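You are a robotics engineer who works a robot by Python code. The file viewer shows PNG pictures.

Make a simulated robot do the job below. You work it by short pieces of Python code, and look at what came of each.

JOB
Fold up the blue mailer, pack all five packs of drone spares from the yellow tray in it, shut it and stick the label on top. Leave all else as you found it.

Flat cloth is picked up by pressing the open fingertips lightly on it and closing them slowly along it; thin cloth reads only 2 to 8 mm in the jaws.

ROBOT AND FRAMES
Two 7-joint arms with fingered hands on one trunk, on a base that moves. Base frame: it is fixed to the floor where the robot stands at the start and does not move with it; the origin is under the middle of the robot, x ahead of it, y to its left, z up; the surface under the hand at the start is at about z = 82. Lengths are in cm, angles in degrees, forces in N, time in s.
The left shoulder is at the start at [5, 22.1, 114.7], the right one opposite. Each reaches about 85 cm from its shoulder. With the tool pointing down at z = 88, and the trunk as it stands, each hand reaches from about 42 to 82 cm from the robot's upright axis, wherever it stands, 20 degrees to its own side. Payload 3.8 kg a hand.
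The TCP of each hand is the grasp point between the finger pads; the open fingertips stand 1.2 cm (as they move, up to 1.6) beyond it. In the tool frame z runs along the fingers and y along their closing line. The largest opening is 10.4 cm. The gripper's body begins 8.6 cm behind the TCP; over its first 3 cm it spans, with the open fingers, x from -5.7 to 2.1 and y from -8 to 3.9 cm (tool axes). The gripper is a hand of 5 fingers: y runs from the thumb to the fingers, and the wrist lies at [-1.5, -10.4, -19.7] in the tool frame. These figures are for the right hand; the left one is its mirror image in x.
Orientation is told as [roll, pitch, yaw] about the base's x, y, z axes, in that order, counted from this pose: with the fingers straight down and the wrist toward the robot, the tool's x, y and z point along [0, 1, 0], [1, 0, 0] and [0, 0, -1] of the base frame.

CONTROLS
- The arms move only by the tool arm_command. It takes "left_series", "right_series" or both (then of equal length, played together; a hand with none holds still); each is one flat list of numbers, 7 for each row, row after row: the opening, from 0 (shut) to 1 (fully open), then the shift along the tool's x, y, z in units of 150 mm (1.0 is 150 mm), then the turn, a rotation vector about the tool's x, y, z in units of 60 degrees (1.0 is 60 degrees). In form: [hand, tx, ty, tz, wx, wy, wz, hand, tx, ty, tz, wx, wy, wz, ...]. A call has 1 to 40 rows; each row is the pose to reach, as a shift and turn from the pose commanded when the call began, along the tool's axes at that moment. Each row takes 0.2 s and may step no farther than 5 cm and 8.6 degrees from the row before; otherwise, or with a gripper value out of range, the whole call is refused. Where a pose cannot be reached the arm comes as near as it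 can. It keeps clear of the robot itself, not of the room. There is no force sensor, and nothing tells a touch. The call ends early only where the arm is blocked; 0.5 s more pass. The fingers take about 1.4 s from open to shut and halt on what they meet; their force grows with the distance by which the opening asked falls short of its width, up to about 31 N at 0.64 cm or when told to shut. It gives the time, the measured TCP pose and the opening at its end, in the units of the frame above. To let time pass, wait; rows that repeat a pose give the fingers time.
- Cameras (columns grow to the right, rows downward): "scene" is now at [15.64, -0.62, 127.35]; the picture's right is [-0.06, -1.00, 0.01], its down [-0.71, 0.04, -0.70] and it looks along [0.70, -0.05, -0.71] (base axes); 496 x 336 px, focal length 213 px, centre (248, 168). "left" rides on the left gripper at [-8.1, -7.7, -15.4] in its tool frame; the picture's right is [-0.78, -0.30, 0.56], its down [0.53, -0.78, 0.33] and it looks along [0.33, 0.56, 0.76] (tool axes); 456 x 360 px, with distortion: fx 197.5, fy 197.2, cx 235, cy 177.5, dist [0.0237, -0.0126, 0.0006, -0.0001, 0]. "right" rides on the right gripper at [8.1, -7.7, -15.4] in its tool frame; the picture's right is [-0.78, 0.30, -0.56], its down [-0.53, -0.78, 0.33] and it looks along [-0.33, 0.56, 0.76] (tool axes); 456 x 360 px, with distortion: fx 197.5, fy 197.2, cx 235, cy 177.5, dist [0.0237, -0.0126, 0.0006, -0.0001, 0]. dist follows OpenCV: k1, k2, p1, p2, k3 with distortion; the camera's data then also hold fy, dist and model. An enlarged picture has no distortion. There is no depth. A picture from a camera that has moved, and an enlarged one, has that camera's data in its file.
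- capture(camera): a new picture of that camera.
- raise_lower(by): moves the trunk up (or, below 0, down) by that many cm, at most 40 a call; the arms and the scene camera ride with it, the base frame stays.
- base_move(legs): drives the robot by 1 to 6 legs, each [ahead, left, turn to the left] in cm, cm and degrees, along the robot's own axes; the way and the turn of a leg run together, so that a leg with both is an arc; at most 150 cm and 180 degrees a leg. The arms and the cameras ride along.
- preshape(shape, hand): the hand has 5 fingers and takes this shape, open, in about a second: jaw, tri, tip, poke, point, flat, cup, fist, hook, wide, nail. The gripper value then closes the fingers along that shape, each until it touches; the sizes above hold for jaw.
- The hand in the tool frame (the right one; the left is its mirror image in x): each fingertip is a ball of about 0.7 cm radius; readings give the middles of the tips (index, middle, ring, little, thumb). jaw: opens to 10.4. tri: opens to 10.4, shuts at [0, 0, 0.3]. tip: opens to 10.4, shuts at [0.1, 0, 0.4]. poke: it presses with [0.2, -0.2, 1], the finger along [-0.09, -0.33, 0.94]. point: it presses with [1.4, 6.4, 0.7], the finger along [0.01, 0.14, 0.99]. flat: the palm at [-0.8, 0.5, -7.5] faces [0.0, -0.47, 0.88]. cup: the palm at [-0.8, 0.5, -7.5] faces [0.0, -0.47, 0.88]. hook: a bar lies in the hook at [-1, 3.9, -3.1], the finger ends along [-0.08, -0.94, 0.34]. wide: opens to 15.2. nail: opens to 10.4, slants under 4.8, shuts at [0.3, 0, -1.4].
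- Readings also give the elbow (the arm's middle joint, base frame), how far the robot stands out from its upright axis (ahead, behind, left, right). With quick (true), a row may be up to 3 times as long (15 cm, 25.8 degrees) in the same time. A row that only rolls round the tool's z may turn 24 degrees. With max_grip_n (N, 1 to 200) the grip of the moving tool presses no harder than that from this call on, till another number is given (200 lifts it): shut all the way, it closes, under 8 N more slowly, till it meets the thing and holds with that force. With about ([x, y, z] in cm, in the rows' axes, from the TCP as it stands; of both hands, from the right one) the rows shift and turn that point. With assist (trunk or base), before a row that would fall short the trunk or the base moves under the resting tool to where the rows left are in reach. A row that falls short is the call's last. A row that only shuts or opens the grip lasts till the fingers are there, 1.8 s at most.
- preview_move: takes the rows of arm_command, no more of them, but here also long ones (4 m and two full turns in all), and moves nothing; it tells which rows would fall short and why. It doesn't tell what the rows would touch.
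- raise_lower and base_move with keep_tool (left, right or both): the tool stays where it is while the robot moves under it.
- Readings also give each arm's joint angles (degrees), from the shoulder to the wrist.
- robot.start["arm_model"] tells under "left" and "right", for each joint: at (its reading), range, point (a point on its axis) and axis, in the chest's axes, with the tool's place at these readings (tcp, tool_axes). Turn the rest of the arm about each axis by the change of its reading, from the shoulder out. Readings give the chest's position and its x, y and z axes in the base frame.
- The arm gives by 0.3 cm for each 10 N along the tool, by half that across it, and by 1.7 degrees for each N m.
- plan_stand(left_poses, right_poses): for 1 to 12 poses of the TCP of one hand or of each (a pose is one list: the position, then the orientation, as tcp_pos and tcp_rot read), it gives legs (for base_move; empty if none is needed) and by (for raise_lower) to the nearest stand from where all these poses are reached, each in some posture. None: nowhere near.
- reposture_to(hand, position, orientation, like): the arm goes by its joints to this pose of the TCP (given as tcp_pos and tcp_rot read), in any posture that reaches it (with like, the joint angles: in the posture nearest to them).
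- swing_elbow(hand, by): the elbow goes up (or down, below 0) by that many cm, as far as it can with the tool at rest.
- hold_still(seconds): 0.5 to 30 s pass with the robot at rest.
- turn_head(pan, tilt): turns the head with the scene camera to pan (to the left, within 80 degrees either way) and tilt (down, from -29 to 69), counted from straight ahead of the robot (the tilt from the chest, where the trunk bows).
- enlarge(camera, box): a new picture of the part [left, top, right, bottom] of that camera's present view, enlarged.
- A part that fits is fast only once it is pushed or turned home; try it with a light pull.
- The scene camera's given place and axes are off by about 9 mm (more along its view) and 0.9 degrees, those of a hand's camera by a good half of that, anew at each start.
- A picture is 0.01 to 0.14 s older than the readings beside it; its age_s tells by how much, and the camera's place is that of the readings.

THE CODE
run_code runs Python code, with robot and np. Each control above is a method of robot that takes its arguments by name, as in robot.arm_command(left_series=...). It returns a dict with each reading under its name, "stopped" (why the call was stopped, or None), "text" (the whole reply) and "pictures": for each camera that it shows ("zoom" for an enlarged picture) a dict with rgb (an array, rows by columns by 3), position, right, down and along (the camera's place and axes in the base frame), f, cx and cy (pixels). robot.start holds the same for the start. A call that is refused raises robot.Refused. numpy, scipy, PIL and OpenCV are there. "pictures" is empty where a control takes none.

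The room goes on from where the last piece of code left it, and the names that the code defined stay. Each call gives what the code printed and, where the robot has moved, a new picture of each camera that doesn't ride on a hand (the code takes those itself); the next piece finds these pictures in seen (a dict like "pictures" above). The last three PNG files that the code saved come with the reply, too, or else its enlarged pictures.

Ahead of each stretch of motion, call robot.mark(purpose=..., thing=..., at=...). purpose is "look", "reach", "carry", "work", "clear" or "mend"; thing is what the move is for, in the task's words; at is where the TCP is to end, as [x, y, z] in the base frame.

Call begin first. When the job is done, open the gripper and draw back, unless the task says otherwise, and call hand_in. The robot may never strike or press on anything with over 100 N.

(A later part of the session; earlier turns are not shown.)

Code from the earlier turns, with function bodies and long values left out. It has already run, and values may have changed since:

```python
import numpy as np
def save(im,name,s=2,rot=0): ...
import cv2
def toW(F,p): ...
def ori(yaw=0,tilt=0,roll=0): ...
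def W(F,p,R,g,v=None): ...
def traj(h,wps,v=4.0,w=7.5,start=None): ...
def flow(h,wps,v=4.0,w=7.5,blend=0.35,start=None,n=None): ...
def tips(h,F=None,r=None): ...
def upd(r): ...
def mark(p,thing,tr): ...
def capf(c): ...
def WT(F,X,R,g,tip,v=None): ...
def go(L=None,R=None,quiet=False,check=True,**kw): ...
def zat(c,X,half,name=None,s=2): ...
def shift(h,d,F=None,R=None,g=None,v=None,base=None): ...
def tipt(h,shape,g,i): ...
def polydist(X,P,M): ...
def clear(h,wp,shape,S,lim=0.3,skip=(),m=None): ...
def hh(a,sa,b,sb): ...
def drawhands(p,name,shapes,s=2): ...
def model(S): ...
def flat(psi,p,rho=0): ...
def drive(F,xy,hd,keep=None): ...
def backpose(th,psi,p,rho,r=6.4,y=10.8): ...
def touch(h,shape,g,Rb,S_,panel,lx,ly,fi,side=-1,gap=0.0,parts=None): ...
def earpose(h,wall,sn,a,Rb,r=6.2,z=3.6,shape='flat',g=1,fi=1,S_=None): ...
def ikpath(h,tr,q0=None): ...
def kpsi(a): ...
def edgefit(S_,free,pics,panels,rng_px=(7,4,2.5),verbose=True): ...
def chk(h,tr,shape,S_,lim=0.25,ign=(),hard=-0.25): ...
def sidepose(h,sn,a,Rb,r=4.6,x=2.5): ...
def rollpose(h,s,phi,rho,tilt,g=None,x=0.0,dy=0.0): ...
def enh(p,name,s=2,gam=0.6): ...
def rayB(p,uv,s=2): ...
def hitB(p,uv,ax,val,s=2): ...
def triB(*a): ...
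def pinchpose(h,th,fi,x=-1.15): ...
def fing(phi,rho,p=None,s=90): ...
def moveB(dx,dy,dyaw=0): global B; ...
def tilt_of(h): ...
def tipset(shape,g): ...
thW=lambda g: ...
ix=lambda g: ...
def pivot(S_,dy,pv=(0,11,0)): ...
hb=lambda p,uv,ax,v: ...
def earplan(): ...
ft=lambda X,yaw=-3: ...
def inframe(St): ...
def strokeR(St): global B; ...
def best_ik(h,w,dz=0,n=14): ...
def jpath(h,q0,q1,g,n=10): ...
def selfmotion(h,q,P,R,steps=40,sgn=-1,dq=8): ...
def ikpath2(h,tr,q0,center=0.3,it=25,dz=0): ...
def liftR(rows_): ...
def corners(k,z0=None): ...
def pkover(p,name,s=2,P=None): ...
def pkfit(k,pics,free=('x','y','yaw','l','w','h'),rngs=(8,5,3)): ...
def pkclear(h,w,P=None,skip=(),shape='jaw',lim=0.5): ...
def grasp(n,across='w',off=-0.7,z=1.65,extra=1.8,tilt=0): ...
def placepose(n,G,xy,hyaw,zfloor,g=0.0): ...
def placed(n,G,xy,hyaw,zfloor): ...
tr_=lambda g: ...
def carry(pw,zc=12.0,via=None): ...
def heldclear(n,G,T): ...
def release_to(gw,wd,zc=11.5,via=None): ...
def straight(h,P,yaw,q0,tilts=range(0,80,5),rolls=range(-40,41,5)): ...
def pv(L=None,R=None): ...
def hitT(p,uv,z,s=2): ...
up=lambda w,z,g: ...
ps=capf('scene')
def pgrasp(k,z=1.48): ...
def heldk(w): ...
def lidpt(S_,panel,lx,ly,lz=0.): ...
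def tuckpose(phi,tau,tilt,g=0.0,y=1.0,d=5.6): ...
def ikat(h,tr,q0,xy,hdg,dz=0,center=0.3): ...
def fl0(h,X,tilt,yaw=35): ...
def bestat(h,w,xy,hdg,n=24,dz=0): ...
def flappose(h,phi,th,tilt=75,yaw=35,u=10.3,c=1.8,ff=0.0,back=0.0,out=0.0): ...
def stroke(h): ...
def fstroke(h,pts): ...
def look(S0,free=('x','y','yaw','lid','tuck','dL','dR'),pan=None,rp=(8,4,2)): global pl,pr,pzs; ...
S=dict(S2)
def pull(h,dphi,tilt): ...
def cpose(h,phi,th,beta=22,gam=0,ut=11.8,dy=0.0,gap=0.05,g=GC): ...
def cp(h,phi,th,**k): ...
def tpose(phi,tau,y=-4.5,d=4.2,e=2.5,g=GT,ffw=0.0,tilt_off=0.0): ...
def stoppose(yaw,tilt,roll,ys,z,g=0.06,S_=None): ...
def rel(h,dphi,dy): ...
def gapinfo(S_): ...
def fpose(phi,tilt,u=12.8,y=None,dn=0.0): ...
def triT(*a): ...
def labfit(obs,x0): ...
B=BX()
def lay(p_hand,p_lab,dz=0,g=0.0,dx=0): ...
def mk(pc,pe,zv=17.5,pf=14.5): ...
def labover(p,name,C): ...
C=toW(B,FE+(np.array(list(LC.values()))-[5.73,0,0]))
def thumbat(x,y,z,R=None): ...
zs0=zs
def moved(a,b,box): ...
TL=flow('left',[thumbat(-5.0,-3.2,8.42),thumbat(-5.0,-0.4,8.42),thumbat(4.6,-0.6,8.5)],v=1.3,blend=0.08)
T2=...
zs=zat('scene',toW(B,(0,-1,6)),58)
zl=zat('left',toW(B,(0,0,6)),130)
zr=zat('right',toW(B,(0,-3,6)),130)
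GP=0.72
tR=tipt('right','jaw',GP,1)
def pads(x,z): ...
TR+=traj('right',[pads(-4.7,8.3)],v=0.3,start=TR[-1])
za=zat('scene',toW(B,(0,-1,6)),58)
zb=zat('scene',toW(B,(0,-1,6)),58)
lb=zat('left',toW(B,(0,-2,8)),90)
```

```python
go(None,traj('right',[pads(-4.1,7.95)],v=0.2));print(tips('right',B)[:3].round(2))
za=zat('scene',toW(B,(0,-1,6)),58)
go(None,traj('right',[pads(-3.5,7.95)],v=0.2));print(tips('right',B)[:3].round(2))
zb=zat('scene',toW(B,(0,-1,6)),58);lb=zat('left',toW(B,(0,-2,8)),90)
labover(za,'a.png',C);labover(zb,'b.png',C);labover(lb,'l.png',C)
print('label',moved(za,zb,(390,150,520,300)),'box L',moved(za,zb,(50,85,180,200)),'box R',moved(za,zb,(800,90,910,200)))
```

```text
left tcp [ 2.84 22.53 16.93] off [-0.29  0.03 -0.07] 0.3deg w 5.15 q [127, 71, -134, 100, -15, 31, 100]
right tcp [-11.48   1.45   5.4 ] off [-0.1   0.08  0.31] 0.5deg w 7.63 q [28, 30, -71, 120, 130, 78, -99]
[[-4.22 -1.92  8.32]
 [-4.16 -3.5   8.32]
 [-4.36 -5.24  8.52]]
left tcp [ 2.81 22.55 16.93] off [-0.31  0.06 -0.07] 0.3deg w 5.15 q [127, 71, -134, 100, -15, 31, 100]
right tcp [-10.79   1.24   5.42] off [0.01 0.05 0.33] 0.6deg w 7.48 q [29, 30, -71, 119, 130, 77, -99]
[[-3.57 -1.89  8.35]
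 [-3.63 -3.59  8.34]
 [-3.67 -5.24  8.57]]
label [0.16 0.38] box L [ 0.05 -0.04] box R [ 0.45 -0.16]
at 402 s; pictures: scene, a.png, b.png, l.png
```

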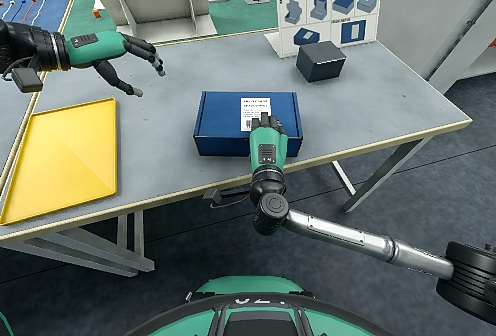

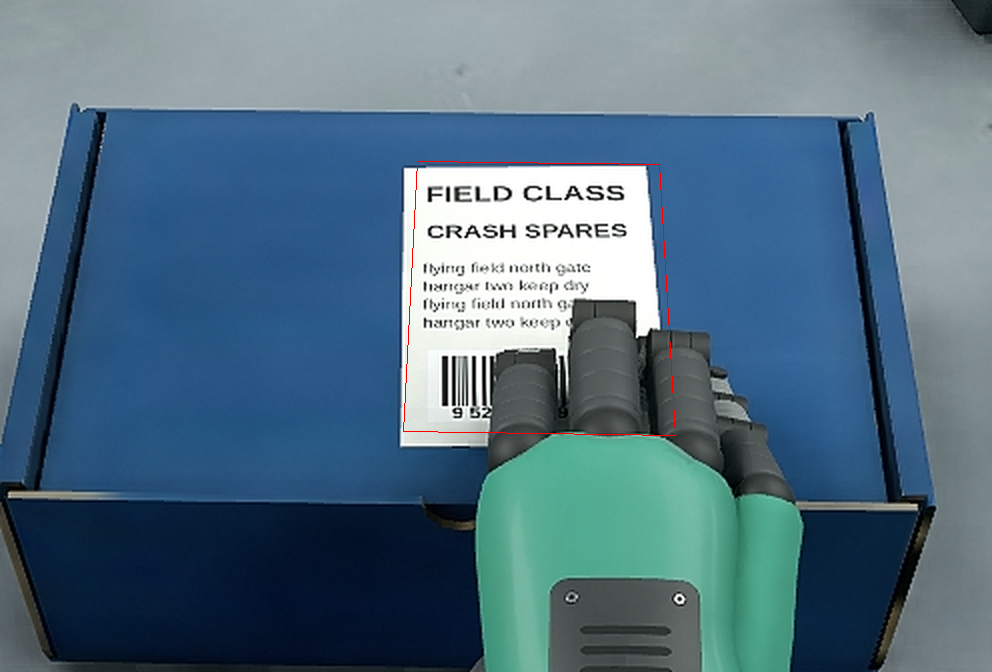

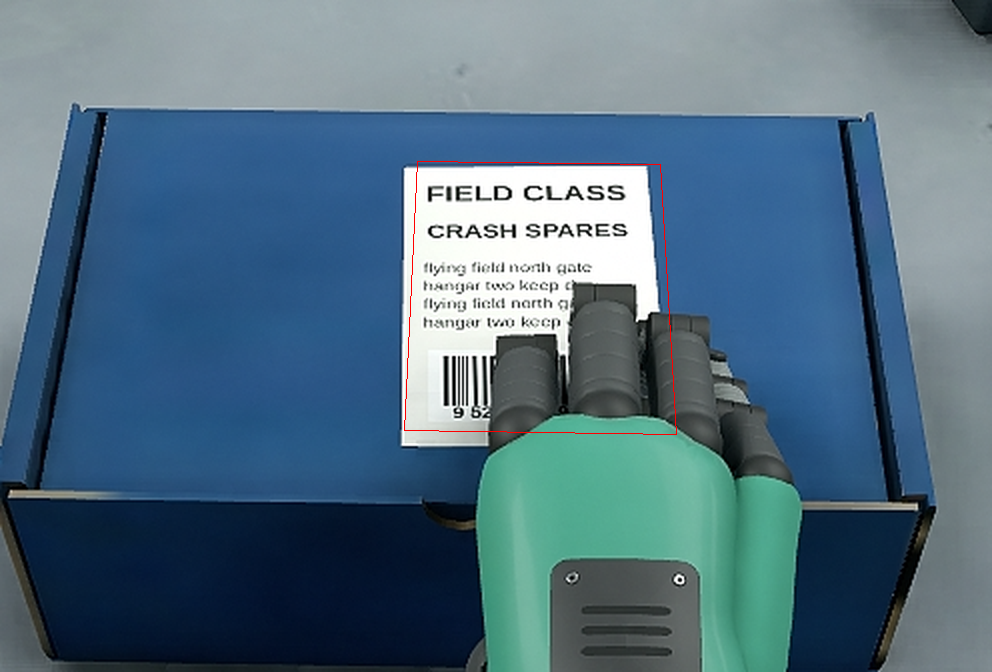

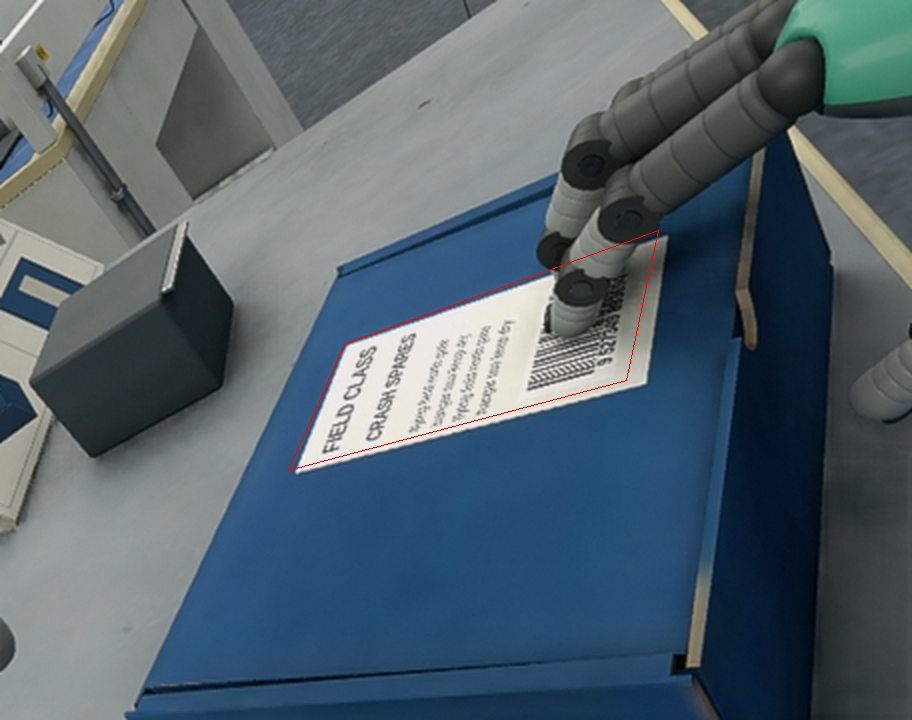

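```python
TR=flow('right',[shift('right',(-0.6,0,3.5),B,g=GP),W(B,(-7,-8,18),ori(0,42),0.9)[:3],W(B,(-2,-25,21),ori(8,45),1.0)[:3]],v=3,w=6,blend=0.25)
TL=flow('left',[W(B,(-1,26,21),ori(-45,30),1.0)[:3]],v=2,n=len(TR))
chk('right',TR[2:],'jaw',S,lim=0.8,hard=0.1);chk('left',TL,'jaw',S,lim=0.8,hard=0.1);print(pv(TL,TR))
mark('clear','mailer',TR);go(TL,TR)
z0_=zat('scene',toW(B,(0,-1,6)),58)
upd(robot.hold_still(seconds=2.0))
zs=zat('scene',toW(B,(0,-1,6)),58);enh(zs,'s.png',gam=0.75)
print('lid edge drift px',moved(z0_,zs,(380,400,700,560)))
zl=zat('left',toW(B,(0,0,6)),110);enh(zl,'l.png',gam=0.7)
ps=capf('scene');save(ps['rgb'],'w.png')
```

```text
right 11 rows; close: []
left 13 rows; close: []
right hand would fall short: row 9, 10, 11, 12, 13 (row 9: joint 4, 5 at its end (1 is at the shoulder); short by 1.4 cm and 1.0 degrees; another posture of the arm reaches the last pose; with assist 
Traceback (most recent call last):
  File "code231", line 5, in <module>
    mark('clear','mailer',TR);go(TL,TR)
                              ~~^^^^^^^
  File "code31", line 7, in go
    if 'every row is in reach' not in pv['text']: raise RuntimeError('NOT MOVED: '+pv['text'][:700])
                                                  ^^^^^^^^^^^^^^^^^^^^^^^^^^^^^^^^^^^^^^^^^^^^^^^^^^
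RuntimeError: NOT MOVED: right hand would fall short: row 9, 10, 11, 12, 13 (row 9: joint 4, 5 at its end (1 is at the shoulder); short by 1.4 cm and 1.0 degrees; another posture of the arm reaches the last pose; with assist the robot looks for a place from which the rows are in reach)
left fingertips at the last pose, as now bent (base frame): [[70.1, 0.5, 104.4], [71.8, 0.8, 104.4], [73.5, 1.2, 104.8], [74.9, 2.0, 105.9], [69.7, 6.4, 101.2]]
right fingertips at the last pose, as now bent (base frame): [[43.7, -38.9, 105.9], [42.9, -40.4, 105.9], [42.0, -41.9, 106.1], [40.5, -42.7, 107.1], [37.7, -36.6, 99.6]]
at 402 s; pictures: scene
```

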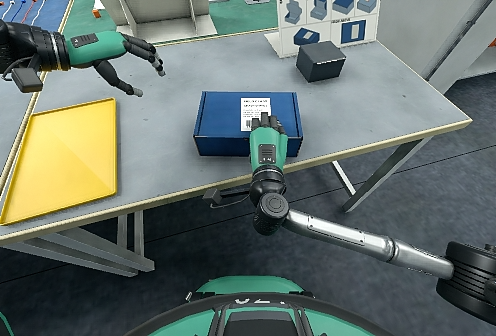

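```python
ok=False
for via,end in [(((-6,-6,17),(5,45)),((1,-24,21),(30,45))),(((-5,-6,17),(8,48)),((3,-24,20),(35,50))),(((-5,-5,17),(0,45)),((0,-14,24),(20,45)))]:
    TR=flow('right',[shift('right',(-0.6,0,3.5),B,g=GP),W(B,via[0],ori(*via[1]),0.85)[:3],W(B,end[0],ori(*end[1]),1.0)[:3]],v=3,w=6,blend=0.25)
    TL=flow('left',[W(B,(-1,26,21),ori(-45,30),1.0)[:3]],v=2,n=len(TR))
    t=pv(TL,TR);print(t)
    if 'every row is in reach' in t: ok=True;break
assert ok
chk('right',TR[2:],'jaw',S,lim=0.8,hard=0.1);chk('left',TL,'jaw',S,lim=0.8,hard=0.1)
mark('clear','mailer',TR);go(TL,TR)
zs=zat('scene',toW(B,(0,-1,6)),58);enh(zs,'s.png',gam=0.75)
zl=zat('left',toW(B,(0,0,6)),110);enh(zl,'l.png',gam=0.7)
ps=capf('scene');save(ps['rgb'],'w.png')
```

```text
right hand would fall short: row 8 (row 8: joint 5 at its end (1 is at the shoulder); short by 1.5 cm and 2.0 degrees; another posture of the arm reaches the last pose; with assist the robot looks for
every row is in reach
right 11 rows; close: [(0, (0.7, 'thumbT', 'F-'))]
left 13 rows; close: []
left tcp [ 3.4  26.74 20.9 ] off [ 0.03  0.14 -0.1 ] 0.3deg w 10.1 q [134, 83, -132, 107, -37, 29, 123]
right tcp [ -7.63 -22.5   20.06] off [ 0.13 -0.21  0.06] 0.3deg w 9.98 q [15, 74, -17, 114, 139, -7, -67]
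at 405 s; pictures: scene, s.png, l.png, w.png
```

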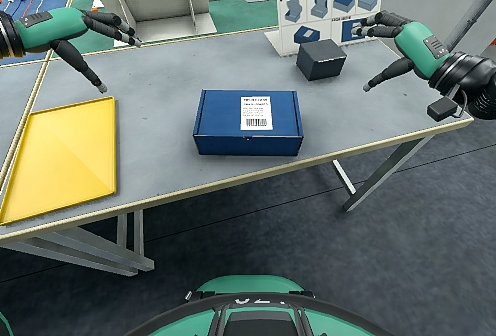

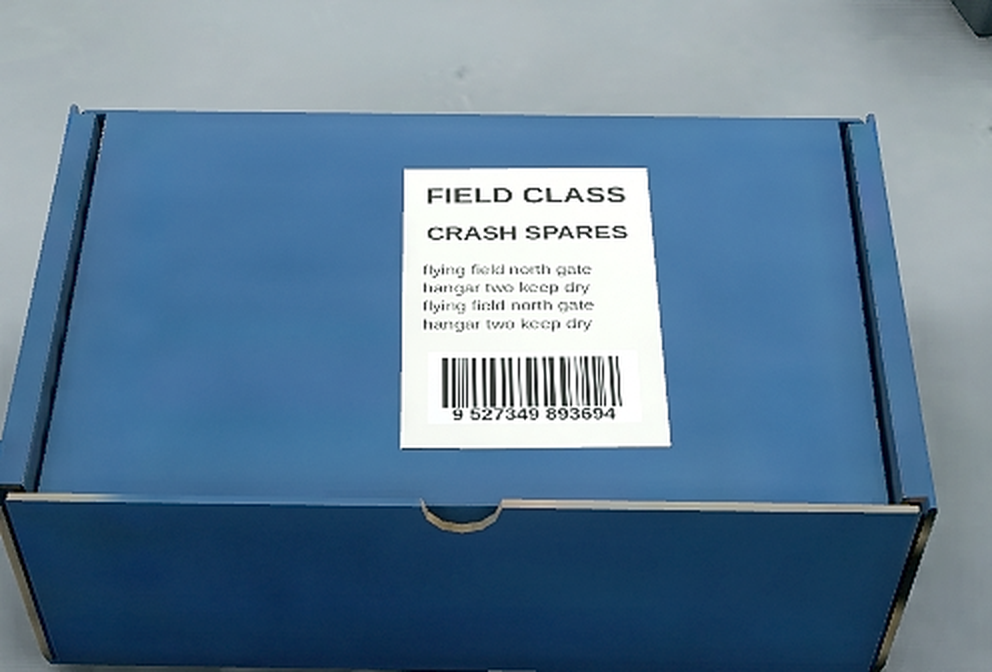

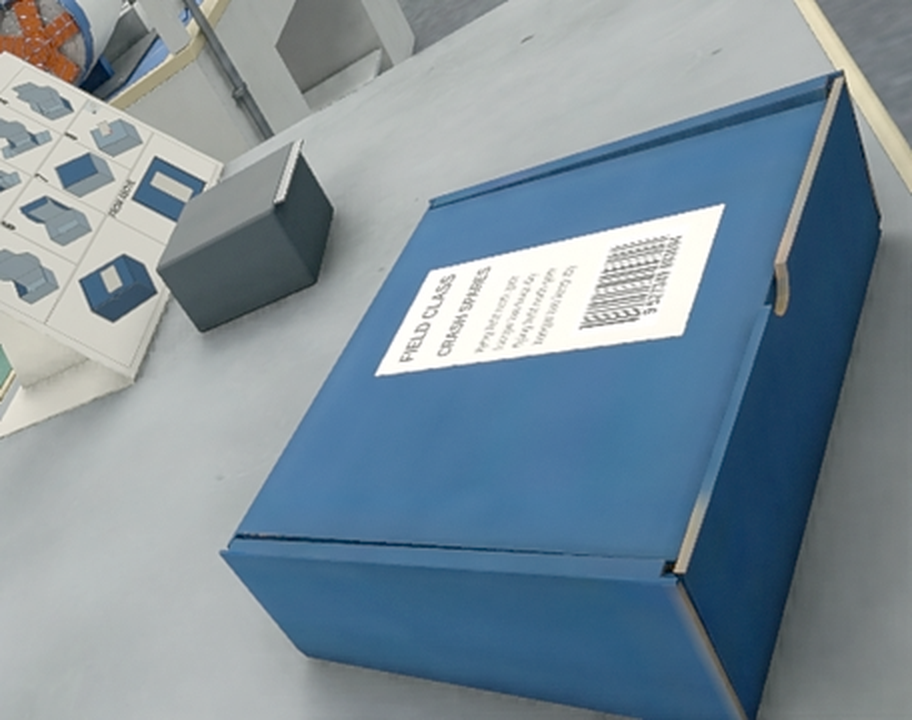

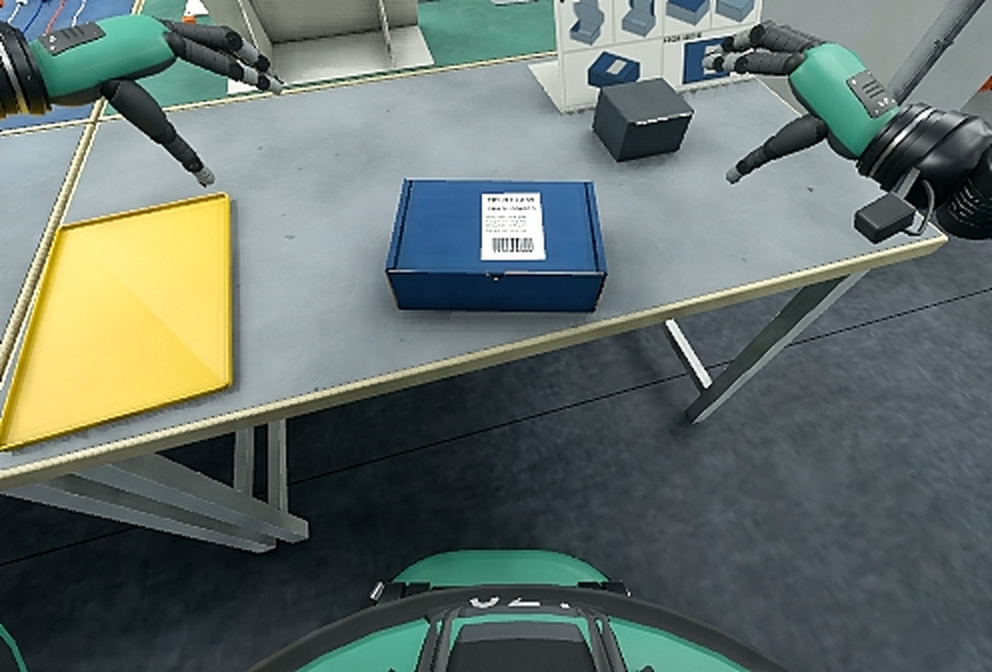

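Request:
hand_in()

```text
Handed in.
```

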